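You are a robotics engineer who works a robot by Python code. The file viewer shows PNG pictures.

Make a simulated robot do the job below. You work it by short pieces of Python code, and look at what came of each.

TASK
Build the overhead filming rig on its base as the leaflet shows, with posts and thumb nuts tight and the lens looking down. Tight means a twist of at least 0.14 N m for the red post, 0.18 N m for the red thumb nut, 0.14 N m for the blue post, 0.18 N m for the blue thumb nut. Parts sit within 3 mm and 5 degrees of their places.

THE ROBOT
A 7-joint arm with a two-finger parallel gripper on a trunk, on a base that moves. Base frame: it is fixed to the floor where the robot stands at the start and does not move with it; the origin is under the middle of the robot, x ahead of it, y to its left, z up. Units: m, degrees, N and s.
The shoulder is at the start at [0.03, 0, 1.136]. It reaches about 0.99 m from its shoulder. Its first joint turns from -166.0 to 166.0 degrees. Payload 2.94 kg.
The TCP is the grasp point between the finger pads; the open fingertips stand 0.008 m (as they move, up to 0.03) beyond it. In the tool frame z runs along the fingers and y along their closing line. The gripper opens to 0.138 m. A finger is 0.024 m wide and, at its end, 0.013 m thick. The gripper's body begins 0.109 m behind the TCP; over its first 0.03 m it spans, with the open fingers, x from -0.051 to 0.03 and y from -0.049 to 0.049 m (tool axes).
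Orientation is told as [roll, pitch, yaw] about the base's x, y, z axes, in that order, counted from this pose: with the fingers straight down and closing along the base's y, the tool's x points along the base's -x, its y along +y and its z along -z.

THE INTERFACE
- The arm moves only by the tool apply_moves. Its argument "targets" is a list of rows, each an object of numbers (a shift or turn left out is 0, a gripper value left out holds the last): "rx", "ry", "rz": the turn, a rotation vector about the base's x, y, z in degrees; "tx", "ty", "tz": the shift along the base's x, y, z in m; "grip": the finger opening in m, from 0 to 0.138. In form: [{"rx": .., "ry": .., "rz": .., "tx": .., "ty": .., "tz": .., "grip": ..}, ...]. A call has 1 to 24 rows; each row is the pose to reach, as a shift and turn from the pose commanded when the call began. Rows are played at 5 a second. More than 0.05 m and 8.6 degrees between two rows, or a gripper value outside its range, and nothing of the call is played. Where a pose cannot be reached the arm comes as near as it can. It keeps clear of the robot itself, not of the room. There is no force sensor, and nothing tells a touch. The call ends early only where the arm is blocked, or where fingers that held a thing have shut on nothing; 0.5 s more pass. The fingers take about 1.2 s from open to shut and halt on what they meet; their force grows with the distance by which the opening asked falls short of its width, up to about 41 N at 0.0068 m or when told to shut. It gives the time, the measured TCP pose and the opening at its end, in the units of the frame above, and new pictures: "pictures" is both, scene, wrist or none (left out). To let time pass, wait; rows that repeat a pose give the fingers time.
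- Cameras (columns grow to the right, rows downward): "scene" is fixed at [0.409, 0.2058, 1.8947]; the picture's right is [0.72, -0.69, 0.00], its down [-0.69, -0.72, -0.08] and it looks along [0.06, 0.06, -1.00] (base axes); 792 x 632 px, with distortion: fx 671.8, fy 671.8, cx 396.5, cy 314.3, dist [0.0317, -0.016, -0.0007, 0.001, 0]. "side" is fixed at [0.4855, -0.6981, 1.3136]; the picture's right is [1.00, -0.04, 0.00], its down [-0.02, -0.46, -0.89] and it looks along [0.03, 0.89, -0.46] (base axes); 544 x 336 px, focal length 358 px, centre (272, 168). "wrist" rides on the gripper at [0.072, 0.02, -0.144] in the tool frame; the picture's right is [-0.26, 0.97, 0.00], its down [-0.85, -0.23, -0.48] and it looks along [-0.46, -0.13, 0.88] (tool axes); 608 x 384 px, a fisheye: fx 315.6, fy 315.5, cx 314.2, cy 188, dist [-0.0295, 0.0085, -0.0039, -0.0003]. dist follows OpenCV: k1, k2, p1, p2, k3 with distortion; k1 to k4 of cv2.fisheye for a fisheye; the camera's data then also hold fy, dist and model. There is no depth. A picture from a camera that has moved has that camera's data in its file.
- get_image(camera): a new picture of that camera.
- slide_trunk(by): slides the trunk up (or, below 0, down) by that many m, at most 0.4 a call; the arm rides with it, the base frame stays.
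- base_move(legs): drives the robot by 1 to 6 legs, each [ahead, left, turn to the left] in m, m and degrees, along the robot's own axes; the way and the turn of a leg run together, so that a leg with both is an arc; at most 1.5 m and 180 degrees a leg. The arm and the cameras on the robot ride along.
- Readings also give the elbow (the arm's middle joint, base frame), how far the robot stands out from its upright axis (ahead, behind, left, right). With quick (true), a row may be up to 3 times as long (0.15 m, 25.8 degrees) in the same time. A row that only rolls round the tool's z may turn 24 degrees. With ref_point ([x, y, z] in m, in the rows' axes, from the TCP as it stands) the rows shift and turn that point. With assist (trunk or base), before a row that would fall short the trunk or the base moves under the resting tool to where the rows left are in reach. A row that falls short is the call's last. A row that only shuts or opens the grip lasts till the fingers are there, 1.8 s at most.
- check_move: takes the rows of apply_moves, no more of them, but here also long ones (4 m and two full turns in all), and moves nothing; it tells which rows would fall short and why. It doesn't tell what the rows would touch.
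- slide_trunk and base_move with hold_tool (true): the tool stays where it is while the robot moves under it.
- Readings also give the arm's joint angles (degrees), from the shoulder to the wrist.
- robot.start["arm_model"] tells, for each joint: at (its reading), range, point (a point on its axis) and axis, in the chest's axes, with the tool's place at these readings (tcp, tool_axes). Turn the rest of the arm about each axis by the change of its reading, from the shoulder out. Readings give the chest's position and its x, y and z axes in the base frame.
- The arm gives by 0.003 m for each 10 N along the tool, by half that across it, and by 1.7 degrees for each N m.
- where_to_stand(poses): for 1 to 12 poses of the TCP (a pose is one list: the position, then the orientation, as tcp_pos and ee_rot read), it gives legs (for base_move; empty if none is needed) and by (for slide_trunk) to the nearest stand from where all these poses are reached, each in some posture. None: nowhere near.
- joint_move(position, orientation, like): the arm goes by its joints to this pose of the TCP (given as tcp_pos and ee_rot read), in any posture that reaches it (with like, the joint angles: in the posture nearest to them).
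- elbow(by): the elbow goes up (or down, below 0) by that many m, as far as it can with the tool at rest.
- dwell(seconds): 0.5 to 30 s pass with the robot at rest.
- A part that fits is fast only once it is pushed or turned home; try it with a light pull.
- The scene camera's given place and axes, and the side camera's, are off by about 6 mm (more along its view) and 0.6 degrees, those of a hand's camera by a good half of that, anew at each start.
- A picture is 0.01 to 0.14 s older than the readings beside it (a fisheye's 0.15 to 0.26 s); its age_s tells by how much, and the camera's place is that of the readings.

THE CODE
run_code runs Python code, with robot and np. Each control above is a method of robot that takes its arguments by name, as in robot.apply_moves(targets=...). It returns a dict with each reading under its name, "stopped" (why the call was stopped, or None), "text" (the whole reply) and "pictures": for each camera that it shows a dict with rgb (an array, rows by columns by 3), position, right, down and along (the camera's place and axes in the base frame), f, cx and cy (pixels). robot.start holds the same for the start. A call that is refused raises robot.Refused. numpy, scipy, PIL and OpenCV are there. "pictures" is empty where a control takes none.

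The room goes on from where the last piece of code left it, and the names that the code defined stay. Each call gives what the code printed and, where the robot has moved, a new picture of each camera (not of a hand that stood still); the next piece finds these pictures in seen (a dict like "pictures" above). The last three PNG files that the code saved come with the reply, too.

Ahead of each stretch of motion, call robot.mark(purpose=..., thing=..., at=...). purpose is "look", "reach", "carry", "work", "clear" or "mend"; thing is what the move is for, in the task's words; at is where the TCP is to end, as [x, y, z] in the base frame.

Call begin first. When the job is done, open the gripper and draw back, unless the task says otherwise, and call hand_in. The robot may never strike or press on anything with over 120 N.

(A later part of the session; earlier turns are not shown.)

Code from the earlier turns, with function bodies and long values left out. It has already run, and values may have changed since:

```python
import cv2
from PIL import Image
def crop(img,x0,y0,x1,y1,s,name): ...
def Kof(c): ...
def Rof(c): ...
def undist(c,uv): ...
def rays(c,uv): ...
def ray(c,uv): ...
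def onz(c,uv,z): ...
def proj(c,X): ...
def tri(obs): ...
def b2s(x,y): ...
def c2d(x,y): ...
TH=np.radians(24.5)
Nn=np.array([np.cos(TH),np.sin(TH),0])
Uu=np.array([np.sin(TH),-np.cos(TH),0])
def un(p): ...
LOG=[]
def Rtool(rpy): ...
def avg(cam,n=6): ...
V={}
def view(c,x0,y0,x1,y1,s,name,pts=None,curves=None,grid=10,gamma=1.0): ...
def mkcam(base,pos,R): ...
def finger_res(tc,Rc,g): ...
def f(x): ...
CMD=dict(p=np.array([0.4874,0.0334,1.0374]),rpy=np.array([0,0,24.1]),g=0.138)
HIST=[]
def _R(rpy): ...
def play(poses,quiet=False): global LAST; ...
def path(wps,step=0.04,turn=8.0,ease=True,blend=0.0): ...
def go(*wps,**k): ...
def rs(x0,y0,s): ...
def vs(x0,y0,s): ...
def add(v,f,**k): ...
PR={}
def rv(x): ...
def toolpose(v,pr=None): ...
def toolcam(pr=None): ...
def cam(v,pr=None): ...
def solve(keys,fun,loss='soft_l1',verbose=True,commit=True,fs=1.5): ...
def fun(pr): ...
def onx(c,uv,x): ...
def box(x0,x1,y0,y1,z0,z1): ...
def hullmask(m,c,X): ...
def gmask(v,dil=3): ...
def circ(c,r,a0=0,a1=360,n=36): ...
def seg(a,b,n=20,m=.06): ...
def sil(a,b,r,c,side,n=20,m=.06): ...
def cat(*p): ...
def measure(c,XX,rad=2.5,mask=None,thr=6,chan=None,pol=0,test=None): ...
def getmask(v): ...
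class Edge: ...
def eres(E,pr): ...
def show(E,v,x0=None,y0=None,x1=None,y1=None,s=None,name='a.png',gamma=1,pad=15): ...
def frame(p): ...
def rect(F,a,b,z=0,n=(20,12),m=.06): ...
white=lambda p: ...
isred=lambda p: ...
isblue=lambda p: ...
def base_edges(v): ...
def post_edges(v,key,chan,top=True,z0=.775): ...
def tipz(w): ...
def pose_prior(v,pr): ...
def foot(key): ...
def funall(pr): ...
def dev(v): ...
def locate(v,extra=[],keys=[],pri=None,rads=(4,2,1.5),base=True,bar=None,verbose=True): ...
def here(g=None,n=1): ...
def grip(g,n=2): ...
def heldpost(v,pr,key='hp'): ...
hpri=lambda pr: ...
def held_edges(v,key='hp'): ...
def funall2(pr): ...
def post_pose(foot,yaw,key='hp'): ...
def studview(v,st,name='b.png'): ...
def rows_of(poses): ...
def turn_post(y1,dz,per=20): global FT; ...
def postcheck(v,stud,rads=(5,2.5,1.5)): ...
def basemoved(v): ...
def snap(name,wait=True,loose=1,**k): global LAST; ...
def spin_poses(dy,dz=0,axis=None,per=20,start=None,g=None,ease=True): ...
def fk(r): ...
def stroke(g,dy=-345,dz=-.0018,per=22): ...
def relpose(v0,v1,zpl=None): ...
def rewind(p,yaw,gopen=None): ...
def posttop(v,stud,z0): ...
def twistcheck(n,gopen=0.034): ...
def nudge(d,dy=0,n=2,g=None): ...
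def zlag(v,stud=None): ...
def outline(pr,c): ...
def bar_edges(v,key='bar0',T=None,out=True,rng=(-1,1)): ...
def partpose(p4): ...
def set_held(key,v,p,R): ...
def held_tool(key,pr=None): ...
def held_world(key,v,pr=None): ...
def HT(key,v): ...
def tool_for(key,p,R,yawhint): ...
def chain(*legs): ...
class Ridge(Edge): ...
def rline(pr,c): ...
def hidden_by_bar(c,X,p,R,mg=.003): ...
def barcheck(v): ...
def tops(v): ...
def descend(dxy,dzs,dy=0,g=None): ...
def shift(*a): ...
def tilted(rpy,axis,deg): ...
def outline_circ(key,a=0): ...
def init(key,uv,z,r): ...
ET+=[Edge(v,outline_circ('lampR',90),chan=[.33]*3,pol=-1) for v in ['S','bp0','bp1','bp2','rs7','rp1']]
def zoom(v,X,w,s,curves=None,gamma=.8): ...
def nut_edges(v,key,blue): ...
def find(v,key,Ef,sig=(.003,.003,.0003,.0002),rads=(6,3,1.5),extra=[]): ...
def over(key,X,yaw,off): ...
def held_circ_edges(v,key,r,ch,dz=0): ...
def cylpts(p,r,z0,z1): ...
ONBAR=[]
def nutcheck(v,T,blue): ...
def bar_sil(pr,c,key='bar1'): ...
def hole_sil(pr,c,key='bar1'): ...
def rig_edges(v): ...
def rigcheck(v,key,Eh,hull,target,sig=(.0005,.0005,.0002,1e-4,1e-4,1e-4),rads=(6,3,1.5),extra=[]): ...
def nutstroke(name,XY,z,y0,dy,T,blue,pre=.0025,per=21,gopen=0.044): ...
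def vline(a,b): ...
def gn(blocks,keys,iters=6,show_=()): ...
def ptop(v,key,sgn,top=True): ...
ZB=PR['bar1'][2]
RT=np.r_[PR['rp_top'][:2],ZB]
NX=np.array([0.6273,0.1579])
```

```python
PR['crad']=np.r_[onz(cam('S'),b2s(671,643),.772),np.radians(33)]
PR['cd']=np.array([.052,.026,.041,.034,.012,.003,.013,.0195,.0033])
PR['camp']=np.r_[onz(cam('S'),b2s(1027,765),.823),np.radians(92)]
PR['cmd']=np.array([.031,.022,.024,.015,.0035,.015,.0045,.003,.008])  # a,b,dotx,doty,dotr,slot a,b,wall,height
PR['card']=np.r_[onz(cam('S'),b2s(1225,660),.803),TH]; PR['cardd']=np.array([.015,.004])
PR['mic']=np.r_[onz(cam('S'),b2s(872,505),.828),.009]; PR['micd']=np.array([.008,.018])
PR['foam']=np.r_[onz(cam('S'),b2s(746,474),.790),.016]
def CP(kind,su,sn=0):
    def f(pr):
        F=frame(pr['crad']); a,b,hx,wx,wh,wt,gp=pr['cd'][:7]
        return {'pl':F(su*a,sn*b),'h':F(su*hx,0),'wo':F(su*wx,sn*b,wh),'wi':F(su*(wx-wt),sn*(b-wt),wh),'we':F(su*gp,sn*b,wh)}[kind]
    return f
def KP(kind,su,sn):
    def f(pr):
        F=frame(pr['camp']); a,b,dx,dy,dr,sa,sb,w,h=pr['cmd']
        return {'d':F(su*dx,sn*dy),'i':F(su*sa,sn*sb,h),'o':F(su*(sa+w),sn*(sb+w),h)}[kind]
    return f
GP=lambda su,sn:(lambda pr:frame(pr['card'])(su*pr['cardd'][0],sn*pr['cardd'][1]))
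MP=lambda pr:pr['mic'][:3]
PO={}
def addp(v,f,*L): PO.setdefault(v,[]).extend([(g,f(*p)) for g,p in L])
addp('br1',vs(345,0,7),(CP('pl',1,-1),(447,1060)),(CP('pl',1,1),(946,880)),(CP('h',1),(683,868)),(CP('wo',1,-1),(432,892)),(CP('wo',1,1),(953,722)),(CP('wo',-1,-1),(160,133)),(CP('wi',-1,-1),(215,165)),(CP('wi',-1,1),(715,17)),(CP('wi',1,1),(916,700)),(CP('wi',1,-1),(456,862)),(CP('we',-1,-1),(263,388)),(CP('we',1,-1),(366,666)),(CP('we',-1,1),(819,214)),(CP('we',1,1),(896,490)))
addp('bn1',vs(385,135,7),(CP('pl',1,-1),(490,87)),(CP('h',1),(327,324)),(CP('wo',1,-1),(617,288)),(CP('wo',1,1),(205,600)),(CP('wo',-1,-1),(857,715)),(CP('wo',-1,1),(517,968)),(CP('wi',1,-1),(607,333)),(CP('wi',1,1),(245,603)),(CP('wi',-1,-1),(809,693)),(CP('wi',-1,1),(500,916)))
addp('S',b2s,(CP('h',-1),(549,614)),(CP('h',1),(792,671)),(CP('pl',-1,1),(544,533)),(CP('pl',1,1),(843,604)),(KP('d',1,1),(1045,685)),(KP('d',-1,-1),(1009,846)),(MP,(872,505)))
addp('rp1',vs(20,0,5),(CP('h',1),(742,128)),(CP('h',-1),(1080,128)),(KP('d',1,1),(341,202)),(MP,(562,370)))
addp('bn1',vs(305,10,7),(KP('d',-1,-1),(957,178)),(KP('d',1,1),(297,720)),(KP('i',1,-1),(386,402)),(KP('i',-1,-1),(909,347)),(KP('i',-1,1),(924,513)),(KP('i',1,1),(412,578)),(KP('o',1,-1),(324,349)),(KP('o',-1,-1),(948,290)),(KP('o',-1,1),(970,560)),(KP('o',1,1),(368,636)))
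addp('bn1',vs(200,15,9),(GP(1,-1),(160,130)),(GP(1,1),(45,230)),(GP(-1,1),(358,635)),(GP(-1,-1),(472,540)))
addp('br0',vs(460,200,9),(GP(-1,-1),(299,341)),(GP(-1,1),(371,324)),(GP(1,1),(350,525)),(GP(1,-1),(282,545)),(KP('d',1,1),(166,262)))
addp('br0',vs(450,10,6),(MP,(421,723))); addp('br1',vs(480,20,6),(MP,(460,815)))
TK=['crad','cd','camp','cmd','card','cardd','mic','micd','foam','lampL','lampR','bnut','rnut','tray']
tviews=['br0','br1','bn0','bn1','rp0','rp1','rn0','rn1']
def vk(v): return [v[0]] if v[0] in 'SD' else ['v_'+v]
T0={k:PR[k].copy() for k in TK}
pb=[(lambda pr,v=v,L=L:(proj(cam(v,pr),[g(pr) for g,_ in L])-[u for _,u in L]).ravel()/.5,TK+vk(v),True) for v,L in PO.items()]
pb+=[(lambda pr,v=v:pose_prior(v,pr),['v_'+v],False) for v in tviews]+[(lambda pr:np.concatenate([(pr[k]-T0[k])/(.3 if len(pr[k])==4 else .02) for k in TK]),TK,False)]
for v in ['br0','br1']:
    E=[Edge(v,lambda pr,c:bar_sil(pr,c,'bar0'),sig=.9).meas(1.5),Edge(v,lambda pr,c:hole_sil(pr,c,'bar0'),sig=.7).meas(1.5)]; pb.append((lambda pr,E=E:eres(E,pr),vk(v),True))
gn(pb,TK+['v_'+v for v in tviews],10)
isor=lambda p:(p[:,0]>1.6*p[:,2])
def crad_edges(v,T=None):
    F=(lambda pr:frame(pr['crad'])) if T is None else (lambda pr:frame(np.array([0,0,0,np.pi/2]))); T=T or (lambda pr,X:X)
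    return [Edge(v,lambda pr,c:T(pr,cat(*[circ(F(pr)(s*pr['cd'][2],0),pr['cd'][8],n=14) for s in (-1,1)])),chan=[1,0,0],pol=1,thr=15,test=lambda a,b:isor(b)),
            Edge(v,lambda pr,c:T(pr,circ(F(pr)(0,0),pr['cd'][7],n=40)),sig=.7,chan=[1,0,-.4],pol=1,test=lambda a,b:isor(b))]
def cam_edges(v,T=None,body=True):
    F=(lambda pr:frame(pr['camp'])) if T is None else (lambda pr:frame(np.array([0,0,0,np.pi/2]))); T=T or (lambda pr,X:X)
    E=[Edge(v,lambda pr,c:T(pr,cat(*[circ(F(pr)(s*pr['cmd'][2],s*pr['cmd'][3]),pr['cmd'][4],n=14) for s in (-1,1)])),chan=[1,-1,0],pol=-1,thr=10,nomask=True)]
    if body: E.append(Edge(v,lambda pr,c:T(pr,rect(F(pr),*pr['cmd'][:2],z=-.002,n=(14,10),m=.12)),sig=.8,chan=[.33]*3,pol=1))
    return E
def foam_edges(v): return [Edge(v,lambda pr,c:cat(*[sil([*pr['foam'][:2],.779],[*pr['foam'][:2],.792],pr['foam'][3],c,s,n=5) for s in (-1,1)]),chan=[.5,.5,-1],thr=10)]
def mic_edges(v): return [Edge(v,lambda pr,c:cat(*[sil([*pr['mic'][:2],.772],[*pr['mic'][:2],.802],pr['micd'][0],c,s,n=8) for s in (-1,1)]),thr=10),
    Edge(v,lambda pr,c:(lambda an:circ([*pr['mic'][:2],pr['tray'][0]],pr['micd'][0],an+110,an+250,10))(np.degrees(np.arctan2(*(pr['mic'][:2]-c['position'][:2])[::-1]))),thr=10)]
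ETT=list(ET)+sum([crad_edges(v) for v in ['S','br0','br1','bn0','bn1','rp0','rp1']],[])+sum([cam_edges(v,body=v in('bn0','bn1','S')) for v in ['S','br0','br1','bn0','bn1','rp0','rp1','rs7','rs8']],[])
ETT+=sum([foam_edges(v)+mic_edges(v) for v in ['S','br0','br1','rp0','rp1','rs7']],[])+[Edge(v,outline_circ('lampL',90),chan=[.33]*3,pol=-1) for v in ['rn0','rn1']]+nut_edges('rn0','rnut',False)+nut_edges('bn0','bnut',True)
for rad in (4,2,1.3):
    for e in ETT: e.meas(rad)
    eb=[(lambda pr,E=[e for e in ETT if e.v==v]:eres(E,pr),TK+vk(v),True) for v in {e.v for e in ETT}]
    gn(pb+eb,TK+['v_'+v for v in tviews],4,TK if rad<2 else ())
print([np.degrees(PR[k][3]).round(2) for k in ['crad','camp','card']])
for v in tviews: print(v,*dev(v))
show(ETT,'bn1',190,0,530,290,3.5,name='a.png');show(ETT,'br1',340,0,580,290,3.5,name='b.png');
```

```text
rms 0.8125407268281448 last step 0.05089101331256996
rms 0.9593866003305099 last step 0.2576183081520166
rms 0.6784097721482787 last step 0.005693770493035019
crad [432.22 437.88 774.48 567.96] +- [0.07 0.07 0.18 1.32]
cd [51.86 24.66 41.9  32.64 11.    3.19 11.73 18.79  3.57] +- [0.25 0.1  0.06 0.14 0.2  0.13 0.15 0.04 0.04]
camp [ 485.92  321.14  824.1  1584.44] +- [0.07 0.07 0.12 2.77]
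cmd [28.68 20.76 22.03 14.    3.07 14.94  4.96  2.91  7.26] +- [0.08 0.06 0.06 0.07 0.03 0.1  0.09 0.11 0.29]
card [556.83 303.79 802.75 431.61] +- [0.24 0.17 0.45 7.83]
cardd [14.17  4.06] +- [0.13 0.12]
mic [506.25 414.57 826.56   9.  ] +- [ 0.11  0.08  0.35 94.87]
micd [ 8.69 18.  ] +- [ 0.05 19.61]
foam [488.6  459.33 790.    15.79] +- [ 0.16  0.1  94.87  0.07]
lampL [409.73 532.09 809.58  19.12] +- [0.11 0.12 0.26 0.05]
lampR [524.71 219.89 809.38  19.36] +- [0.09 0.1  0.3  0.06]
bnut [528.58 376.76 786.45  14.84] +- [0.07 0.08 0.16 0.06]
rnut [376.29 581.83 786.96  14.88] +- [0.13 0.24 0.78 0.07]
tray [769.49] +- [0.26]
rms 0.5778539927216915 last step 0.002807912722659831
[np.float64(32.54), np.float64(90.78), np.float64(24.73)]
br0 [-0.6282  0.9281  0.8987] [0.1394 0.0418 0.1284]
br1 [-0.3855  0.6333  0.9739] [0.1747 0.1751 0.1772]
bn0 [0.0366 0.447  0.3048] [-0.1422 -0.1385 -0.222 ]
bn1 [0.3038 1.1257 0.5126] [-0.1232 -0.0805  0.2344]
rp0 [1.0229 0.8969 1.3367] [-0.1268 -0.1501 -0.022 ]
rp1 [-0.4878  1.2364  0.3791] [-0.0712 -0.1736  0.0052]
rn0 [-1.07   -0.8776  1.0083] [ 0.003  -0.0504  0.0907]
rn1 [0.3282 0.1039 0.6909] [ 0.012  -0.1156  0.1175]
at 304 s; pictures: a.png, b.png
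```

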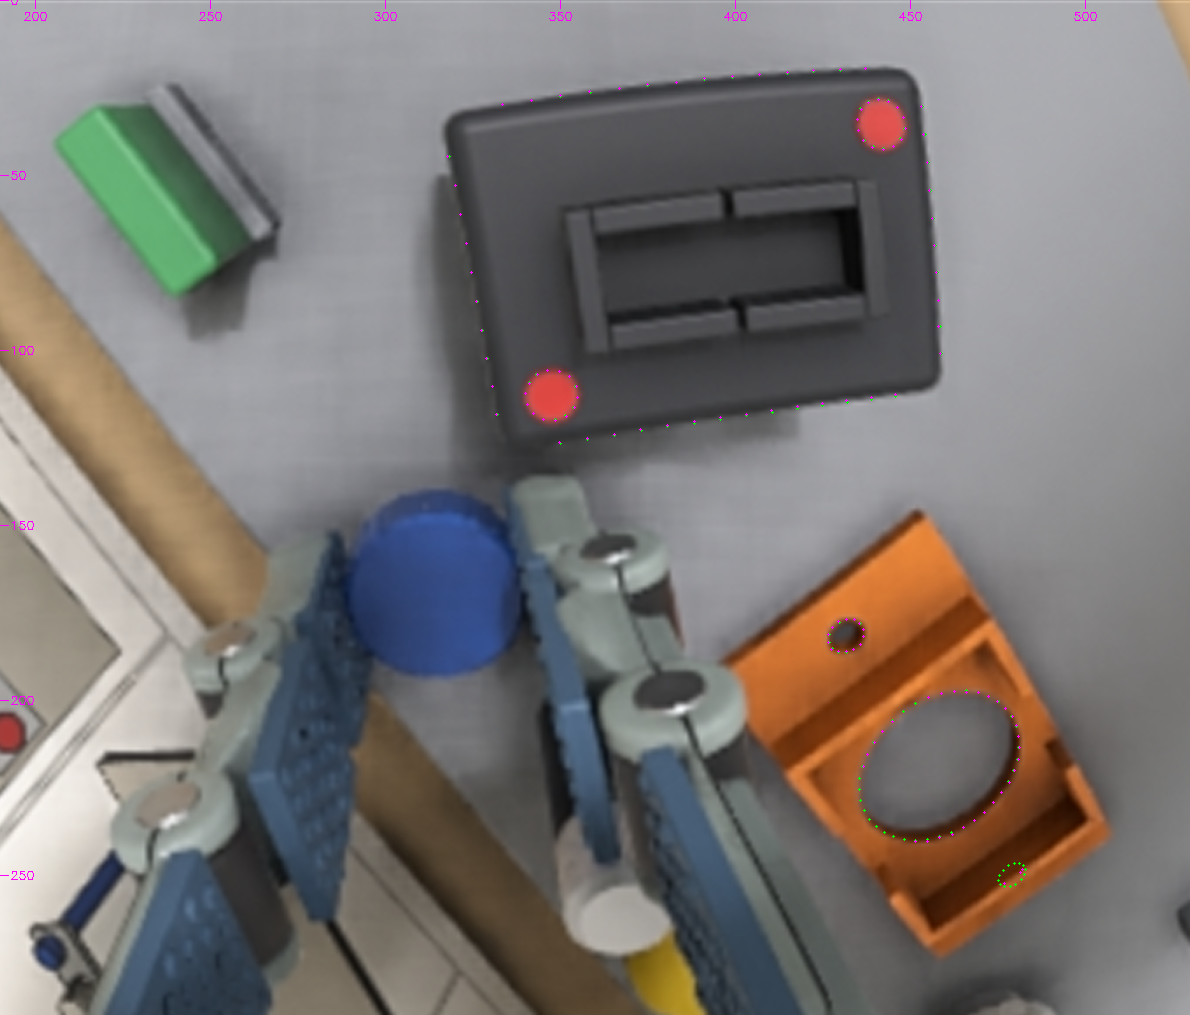

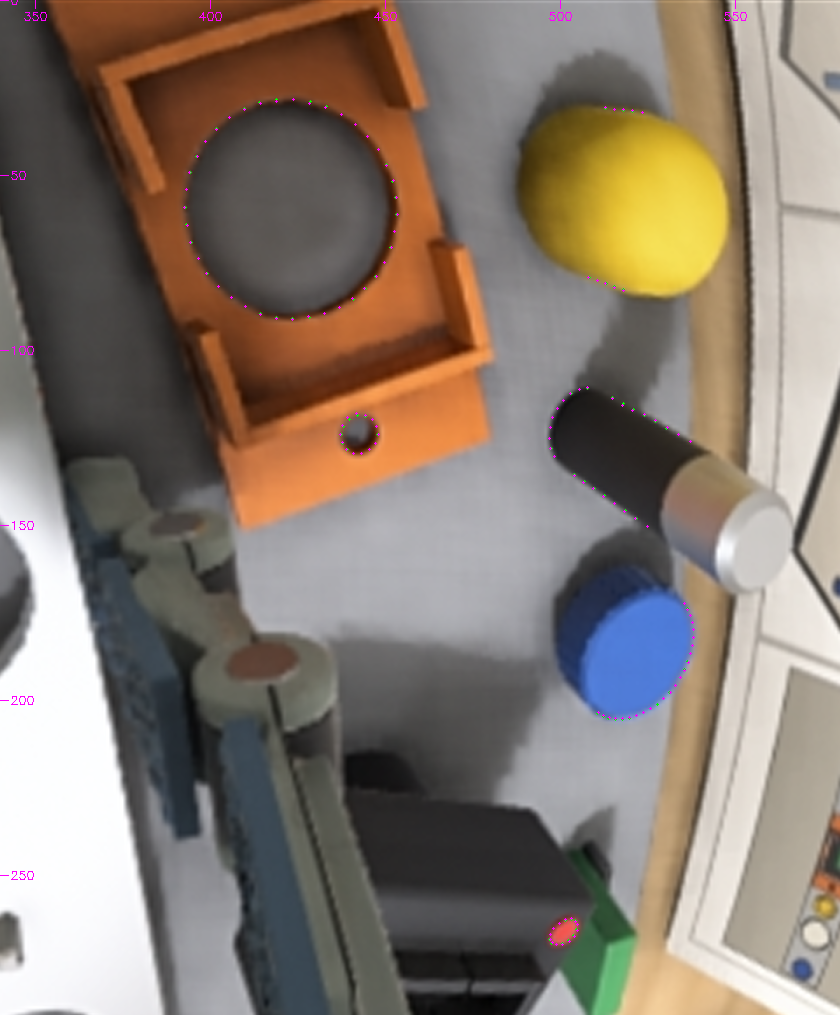

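```python
F0=frame(PR['bar0']); c=cam('br1')
Image.fromarray(np.hstack([zoom('br1',F0(u,0,.004),16,12,[circ(F0(u,0,z),.003,n=16)[0] for z in (0,.009)]) for u in (-.042,.042,.072)])).save('b.png')
Fc=frame(PR['crad']); Gp=Fc(-.021,0); YC=np.degrees(PR['crad'][3])+90-.1
robot.mark(purpose='reach',thing='orange cradle',at=[float(Gp[0]),float(Gp[1]),0.8035])
OFF=np.array([-.0002,.0006,.0007])
p0=CMD['p'].copy(); h=Gp-OFF; h[2]=0.845
ps=path([([p0[0],p0[1],1.09],82,None),(np.r_[(p0-Uu*.12)[:2],1.07],95,0.064),(np.r_[h[:2],0.91],YC,None),(h,YC,None)],blend=.025,step=.042)
print(len(ps),robot.check_move(targets=rows_of(ps[-24:]))['text'])
play(ps); snap('cr0')
def traylocate(v,E,rads=(6,3,1.5)):
    E=locate(v,E,base=False,rads=rads); return E
E=traylocate('cr0',crad_edges('cr0')+cam_edges('cr0',body=False)+foam_edges('cr0')+[Edge('cr0',outline_circ('lampL',90),chan=[.33]*3,pol=-1)])
d=Gp-toolpose('cr0')[0]; print(d); show(E,'cr0',200,0,450,260,4);
```

```text
14 every row is in reach
t 307.1 cmd [0.4211 0.455  0.845 ] [  0.    0.  122.4] err mm [-1.2  3.5 -1.6] deg [-0.22 -0.02  0.06] open 0.0635 q7 -55.3 chz 1.1378
cr0 err mm [-1.1  3.6 -1.5] deg [-0.17 -0.11  0.06] z 0.8435 open 0.0635
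v_cr0 [ 0.3 -1.4  1.7  2.5  0.1 -0.4] +- [0.1 0.1 0.2 1.8 1.6 1. ]
rms 0.6882687251174153
dev [-0.82  2.26  0.22] [-0.03 -0.1   0.03] n [28, 40, 0, 10, 23]
[ 0.0006 -0.0017 -0.0707]
at 308 s; pictures: scene, wrist, side, b.png, a.png
```

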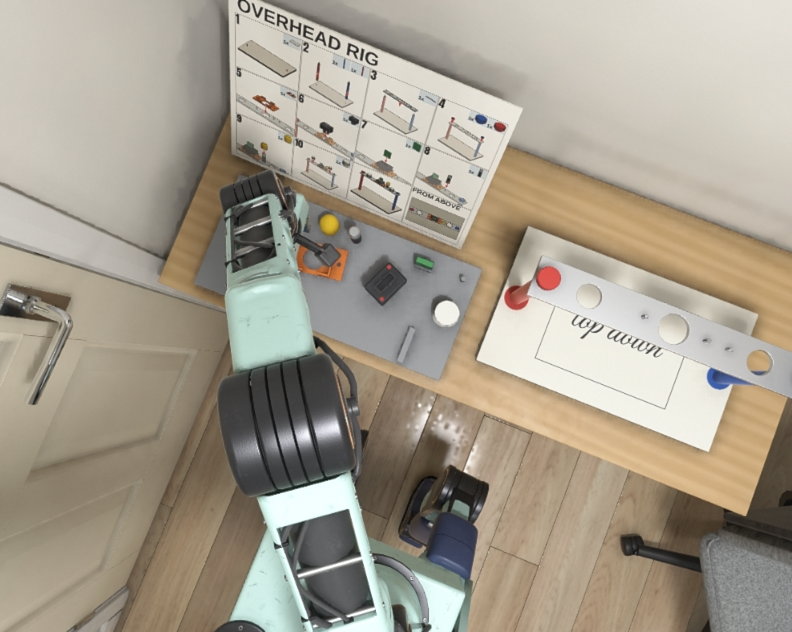

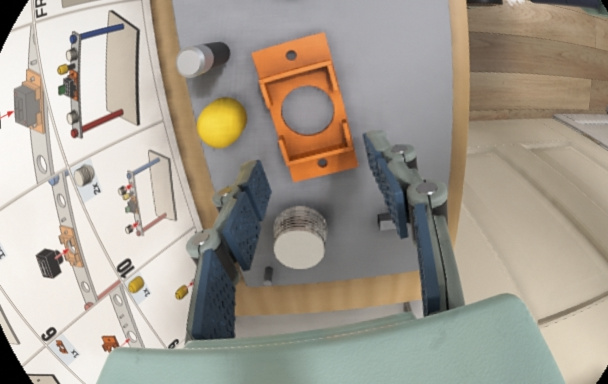

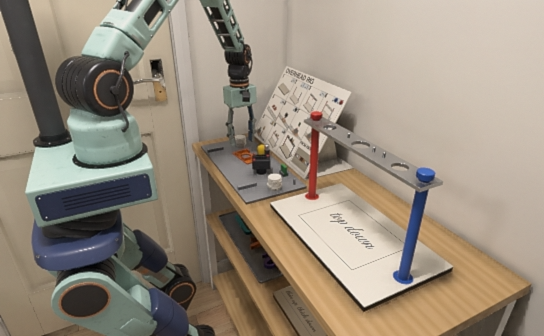

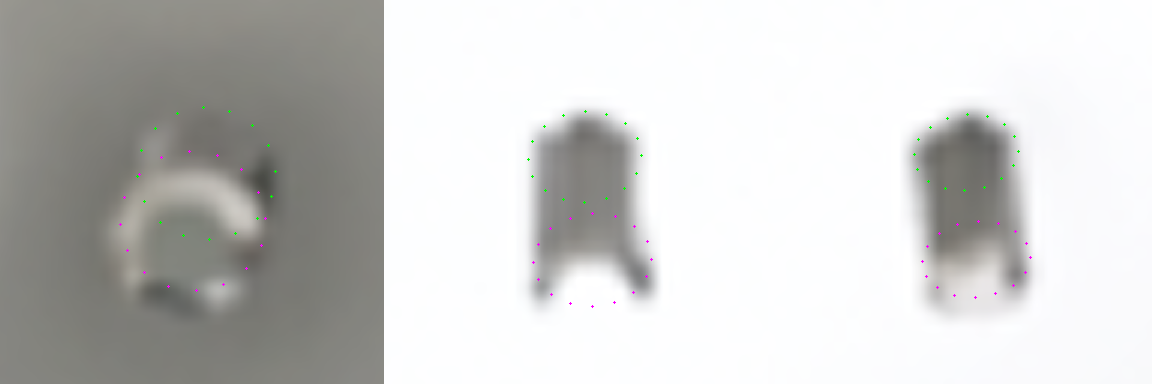

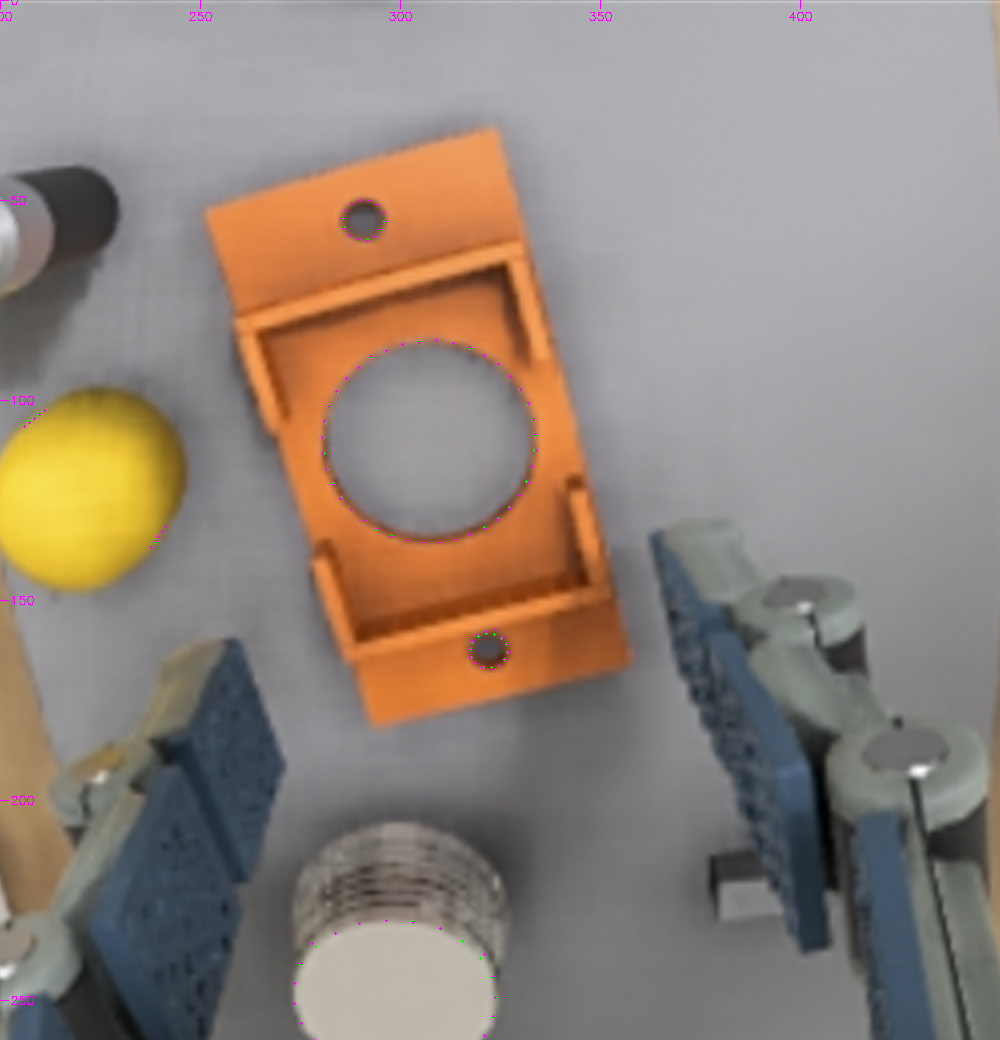

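```python
go((np.r_[CMD['p'][:2]+d[:2]*.85,0.8030],YC,None),step=.02)
grip(0.0,3); snap('cr1'); assert .046<LAST['opening']<.052
E=traylocate('cr1',foam_edges('cr1')+mic_edges('cr1')+[Edge('cr1',outline_circ('lampL',90),chan=[.33]*3,pol=-1)])
PR['tmp']=PR['crad'].copy(); E=crad_edges('cr1'); c0=PR['crad'].copy()
for rad in (4,2,1.3):
    for e in E: e.meas(rad)
    solve(['crad'],lambda pr:np.r_[eres(E,pr),(pr['crad']-c0)/[.002,.002,.0005,.02]],verbose=rad<2)
set_held('hc','cr1',*partpose(PR['crad'])); PR['crad']=c0
PR['crad1']=np.r_[PR['bar1'][:2],ZB+.005,PR['bar1'][3]]
tp,trpy=tool_for('hc',*partpose(PR['crad1']),114); print(tp,trpy)
robot.mark(purpose='carry',thing='orange cradle',at=[float(x) for x in tp])
trpy=np.array([0,0,trpy[2]-.12]); p0=CMD['p'].copy(); hv=tp-[-.0002,.001,.0007]+[0,0,.016]
m=p0+Uu*.22+Nn*.02; m[2]=1.085
ps=chain(([(p0+[0,0,.02],YC,None)],dict(step=.012,ease=False)),([(p0+[0,0,.11],YC,None),(m,118,None),(hv+[0,0,.032],trpy,None),(hv,trpy,None)],dict(step=.042,blend=.03)))
print(len(ps),robot.check_move(targets=rows_of(ps[-24:]))['text'])
play(ps); snap('cr2')
def boxhull(a,b,z0,z1): return lambda p,R:box(-a,a,-b,b,z0,z1)@R.T+p
def pin_edges(v,us):
    def f(pr,c):
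        F=frame(pr['bar1']); return cat(*[sil(F(u,0,.001),F(u,0,.009),.003,c,s,n=4) for u in us for s in (-1,1)])
    return [Edge(v,f,sig=.7)]
def yawerr(key,v,p4):
    R=held_world(key,v)[1]; w=np.degrees(cv2.Rodrigues(R@partpose(p4)[1].T)[0].ravel()); print('   rot err',w.round(2)); return w
def cradcheck(v):
    E,d=rigcheck(v,'hc',[Edge(e.v,e.f,e.sig,True,**e.k) for e in crad_edges(v,HT('hc',v))],boxhull(.053,.026,-.005,.008),PR['crad1'][:3],sig=(.0005,.0005,.0002,.002,.002,.005),extra=pin_edges(v,[.072]))
    return E,d,yawerr('hc',v,PR['crad1'])
E,d,w=cradcheck('cr2'); show(E,'cr2',190,0,440,320,3.3);
```

```text
t 308.8 cmd [0.4217 0.4536 0.803 ] [  0.    0.  122.4] err mm [-0.6  1.1 -0.3] deg [-0.22 -0.02  0.06] open 0.0635 q7 -54.9 chz 1.1378
t 310.1 cmd [0.4217 0.4536 0.803 ] [  0.    0.  122.4] err mm [-0.2  0.2  2. ] deg [-0.25 -0.16  0.06] open 0.0493 q7 -54.7 chz 1.1378
cr1 err mm [-0.2  0.2  2. ] deg [-0.25 -0.16  0.06] z 0.805 open 0.0493
v_cr1 [ 0.   0.3 -0.4  3.1  0.3  0.3] +- [0.1 0.1 0.2 2.  1.6 1.1]
rms 0.5760506154328131
dev [-0.15  0.51  1.59] [-0.08 -0.15  0.08] n [10, 10, 10, 17]
crad [432.  437.7 774.6 569.3] +- [0.1 0.1 0.3 2.2]
rms 0.44139251698979437
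held hc [19.3 -0.  30. ]
[0.6921 0.0168 1.0402] [ -0.082    0.1436 114.2241]
20 every row is in reach
t 315.1 cmd [0.6923 0.0158 1.0555] [  0.    0.  114.1] err mm [ 0.5  0.9 -0.6] deg [-0.27 -0.12  0.1 ] open 0.0493 q7 -115.5 chz 1.1365
cr2 err mm [ 0.6  1.2 -0.2] deg [-0.27 -0.12  0.1 ] z 1.0553 open 0.0493
cr2 dev [-0.97  0.47  0.75] [-0.19 -0.07  0.25] inhand [19.5  0.1 30. ] [-0.   -0.05  0.12] [32, 0, 0, 21, 0, 3, 35, 17, 8, 26, 28] rms 0.77
   part - target xyz [-0.79 -0.75 16.1 ] un [ 0.36 -1.03]
   rot err [-0.05  0.08  0.01]
at 316 s; pictures: scene, wrist, side, a.png
```

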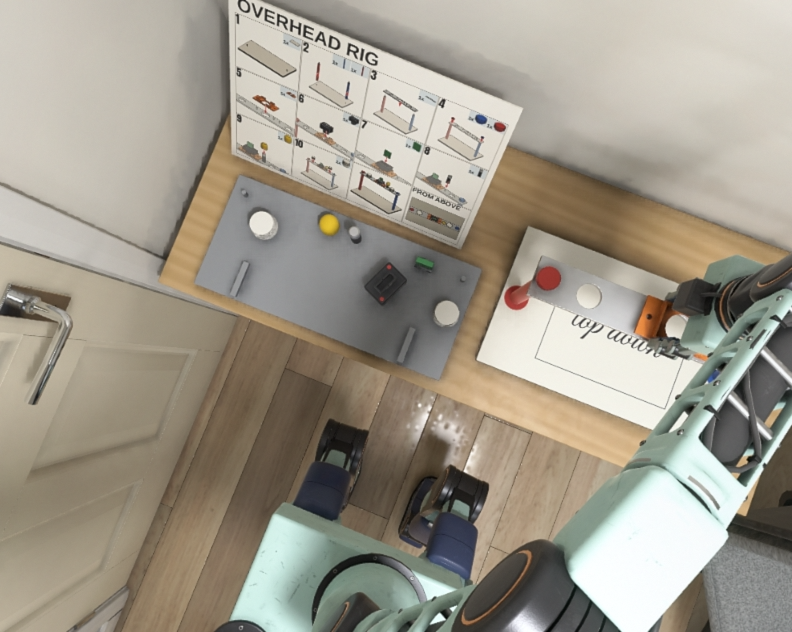

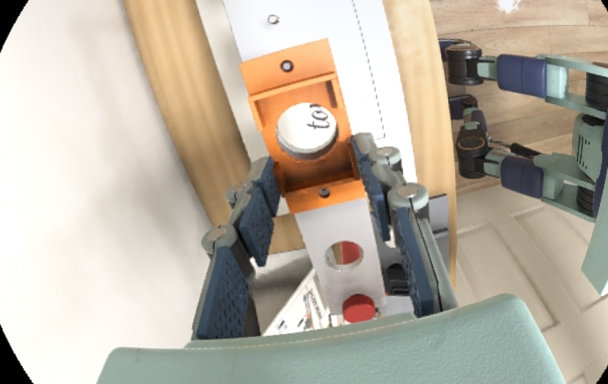

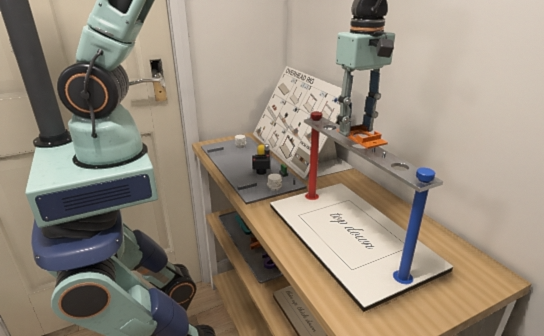

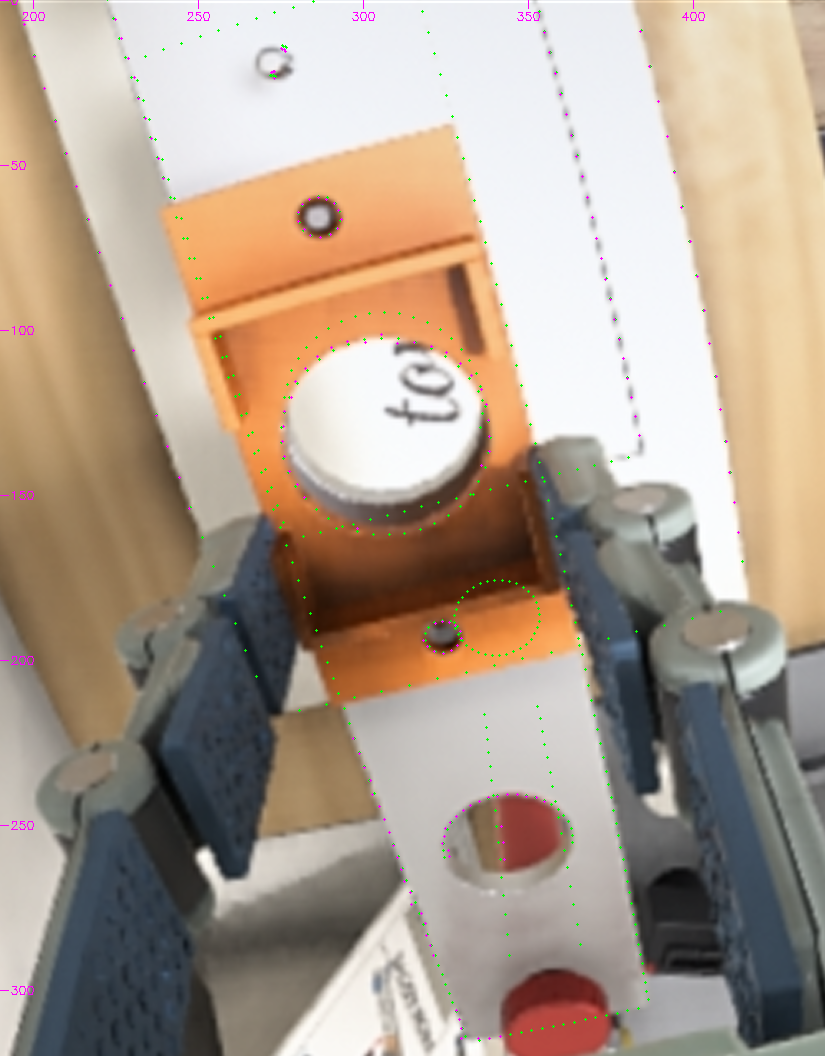

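```python
descend(-d[:2],(-.002,-.005,-.008)); snap('cr3',loose=4); E,d,w=cradcheck('cr3')
if d[2]<.0092:
    descend(-d[:2]*.5,(-.002,-.005,-.008,-.0105)); snap('cr4',loose=8); E,d,w=cradcheck('cr4')
show(E,LOG[-1]['name'],220,20,400,230,4.5);
```

```text
t 316.4 cmd [0.6931 0.0165 1.0475] [  0.    0.  114.1] err mm [ 0.2  0.2 -0.1] deg [-0.27 -0.12  0.1 ] open 0.0493 q7 -115.4 chz 1.1363
cr3 err mm [-0.1  0.3  0.4] deg [-0.27 -0.12  0.1 ] z 1.0479 open 0.0493
cr3 dev [-0.35  0.5   0.82] [-0.19 -0.1   0.21] inhand [19.5  0.2 30. ] [-0.01 -0.07  0.07] [33, 0, 0, 22, 0, 3, 35, 14, 7, 27, 32] rms 0.74
   part - target xyz [ 0.54 -0.    8.15] un [0.23 0.49]
   rot err [-0.04  0.07  0.02]
t 317.9 cmd [0.6929 0.0165 1.037 ] [  0.    0.  114.1] err mm [-0.4  1.5  3.4] deg [-0.5  -0.11  0.2 ] open 0.0493 q7 -115.2 chz 1.1365
cr4 err mm [-0.3  1.5  3.4] deg [-0.5  -0.11  0.2 ] z 1.0404 open 0.0493
cr4 dev [-0.1   0.73  3.37] [-0.45 -0.23  0.27] inhand [19.4  0.  30. ] [-0.02 -0.06  0.01] [33, 0, 0, 21, 0, 0, 27, 14, 8, 24, 31] rms 0.85
   part - target xyz [0.71 0.24 0.32] un [0.08 0.75]
   rot err [-0.31 -0.06  0.14]
at 318 s; pictures: scene, wrist, side, a.png
```

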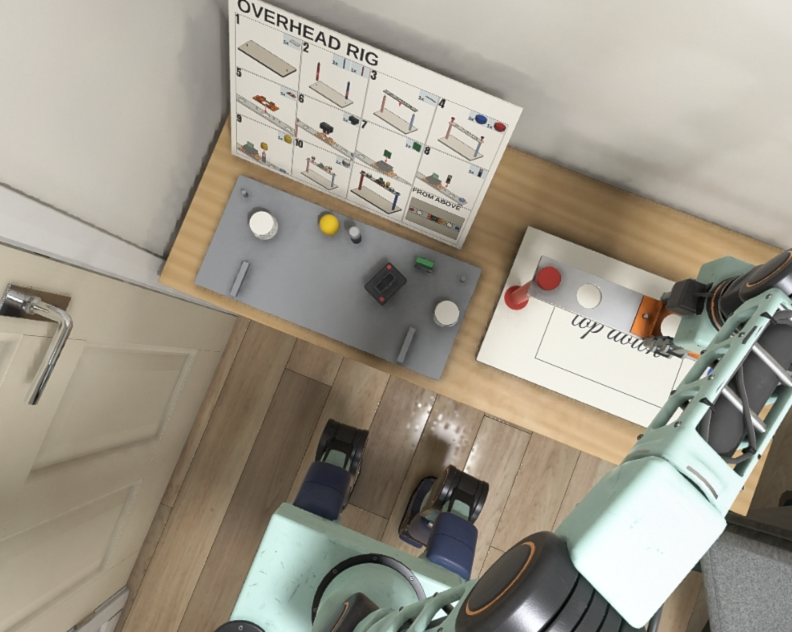

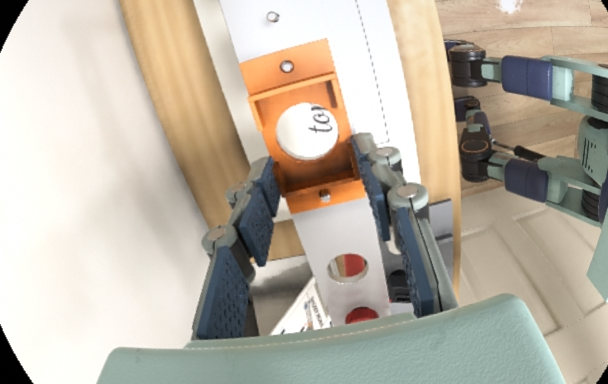

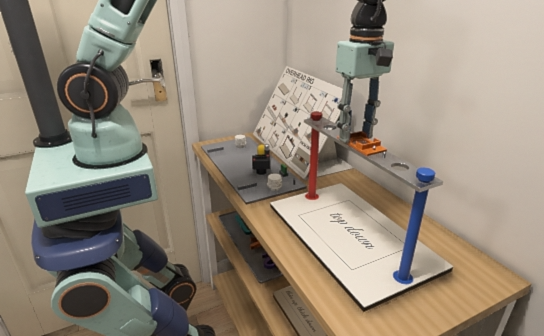

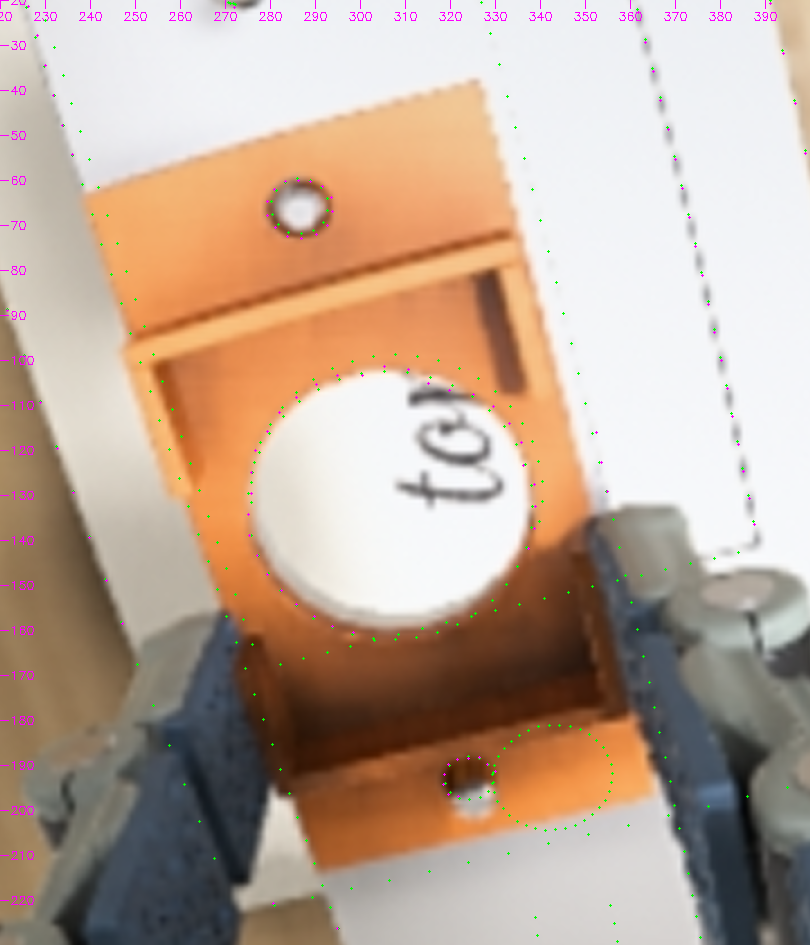

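```python
import inspect
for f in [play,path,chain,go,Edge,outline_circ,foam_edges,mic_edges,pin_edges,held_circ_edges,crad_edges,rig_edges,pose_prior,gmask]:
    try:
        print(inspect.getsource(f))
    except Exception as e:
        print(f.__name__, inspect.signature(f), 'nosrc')
Image.fromarray(V['cr4']['W']['rgb']).resize((1216,768),Image.BICUBIC).save('a.png')
view(cam('D:cr4'),250,60,544,336,4,'b.png',grid=50)
Image.fromarray(V['cr4']['S']['rgb']).resize((1584,1264),Image.BICUBIC).save('c.png')
```

```text
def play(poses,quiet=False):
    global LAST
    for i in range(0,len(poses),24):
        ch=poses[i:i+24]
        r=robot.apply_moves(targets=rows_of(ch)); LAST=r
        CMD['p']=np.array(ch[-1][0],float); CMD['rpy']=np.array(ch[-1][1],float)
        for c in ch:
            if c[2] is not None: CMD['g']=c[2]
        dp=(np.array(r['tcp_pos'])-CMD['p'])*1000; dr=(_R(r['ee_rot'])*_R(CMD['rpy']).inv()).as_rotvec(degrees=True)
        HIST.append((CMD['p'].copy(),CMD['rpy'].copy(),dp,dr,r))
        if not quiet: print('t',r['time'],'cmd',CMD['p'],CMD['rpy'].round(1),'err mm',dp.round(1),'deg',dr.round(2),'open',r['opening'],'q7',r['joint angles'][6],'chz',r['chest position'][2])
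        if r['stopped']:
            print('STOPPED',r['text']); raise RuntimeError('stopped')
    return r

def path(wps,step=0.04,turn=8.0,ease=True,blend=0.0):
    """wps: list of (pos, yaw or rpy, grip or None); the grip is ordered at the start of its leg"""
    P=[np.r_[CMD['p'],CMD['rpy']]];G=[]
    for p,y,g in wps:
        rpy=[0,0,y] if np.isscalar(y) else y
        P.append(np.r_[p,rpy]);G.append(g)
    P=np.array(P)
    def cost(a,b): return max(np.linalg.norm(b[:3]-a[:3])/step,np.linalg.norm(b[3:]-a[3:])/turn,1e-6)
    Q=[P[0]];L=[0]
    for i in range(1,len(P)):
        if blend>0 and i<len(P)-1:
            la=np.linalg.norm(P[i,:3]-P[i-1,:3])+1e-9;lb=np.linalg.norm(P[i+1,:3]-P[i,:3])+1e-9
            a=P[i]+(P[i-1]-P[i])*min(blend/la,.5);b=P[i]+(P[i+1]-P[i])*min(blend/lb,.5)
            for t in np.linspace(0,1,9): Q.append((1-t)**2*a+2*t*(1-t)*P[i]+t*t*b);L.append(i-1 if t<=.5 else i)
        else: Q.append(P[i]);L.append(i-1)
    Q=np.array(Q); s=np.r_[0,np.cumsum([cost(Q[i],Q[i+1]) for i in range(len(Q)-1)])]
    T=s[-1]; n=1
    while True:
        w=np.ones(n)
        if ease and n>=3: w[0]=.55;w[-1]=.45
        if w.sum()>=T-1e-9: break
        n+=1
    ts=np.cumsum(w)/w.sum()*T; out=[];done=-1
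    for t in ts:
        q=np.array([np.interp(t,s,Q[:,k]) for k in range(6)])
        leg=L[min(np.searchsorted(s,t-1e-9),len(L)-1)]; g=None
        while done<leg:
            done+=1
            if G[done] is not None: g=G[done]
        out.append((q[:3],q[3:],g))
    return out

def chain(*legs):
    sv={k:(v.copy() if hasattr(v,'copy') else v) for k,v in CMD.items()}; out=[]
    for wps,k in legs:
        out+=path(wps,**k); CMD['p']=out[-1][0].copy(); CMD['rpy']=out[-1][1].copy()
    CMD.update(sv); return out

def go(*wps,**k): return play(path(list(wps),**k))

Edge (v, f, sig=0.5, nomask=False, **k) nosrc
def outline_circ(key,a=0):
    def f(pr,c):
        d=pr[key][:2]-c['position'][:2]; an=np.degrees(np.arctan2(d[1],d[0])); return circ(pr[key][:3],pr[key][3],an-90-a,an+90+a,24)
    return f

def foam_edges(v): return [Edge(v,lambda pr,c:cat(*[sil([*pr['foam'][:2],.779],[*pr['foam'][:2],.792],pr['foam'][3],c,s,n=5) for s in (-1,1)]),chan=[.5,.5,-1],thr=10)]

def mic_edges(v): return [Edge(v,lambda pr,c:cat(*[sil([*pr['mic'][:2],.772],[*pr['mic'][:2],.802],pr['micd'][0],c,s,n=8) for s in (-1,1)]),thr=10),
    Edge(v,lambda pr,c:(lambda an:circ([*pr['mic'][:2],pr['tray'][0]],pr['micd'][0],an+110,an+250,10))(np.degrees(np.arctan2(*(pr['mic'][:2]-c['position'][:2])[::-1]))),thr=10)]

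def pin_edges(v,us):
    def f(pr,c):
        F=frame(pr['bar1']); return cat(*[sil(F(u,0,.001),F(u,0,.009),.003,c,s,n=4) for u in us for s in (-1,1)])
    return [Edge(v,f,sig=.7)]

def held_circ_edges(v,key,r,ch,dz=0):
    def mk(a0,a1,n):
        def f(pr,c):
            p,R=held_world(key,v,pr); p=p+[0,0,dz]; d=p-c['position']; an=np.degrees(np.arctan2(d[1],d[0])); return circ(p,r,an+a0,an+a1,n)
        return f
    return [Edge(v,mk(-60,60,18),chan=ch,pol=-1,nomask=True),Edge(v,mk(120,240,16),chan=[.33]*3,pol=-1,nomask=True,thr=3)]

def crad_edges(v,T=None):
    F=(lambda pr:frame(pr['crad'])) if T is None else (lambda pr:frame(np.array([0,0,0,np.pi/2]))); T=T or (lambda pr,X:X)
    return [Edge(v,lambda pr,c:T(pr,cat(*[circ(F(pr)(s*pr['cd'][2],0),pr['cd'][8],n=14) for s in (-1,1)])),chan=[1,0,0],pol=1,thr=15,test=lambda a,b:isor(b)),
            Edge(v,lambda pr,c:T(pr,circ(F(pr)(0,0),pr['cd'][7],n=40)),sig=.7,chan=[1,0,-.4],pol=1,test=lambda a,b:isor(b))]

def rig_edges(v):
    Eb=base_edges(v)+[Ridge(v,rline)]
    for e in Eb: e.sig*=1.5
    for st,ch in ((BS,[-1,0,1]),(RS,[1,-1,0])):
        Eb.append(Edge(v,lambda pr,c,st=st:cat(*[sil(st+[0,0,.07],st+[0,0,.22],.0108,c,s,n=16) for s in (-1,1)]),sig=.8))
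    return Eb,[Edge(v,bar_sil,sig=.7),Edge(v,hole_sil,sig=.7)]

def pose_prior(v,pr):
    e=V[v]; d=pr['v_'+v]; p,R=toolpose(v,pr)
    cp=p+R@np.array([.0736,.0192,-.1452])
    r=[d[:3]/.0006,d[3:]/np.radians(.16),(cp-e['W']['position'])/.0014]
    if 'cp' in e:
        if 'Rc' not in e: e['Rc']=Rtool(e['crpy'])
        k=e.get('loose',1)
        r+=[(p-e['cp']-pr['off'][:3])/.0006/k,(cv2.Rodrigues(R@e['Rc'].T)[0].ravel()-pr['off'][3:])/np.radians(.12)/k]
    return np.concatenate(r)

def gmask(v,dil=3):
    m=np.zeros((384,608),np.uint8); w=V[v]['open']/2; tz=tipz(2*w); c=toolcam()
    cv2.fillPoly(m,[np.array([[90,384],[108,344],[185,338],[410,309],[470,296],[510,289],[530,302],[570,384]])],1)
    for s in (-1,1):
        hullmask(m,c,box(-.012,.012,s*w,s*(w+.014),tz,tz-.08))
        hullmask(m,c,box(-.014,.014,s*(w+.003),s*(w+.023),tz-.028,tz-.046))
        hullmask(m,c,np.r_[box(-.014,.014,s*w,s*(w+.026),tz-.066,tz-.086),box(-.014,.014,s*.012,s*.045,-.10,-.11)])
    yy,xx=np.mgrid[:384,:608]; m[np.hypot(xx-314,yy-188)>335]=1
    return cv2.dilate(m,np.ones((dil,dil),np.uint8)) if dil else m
at 318 s; pictures: a.png, b.png, c.png
```

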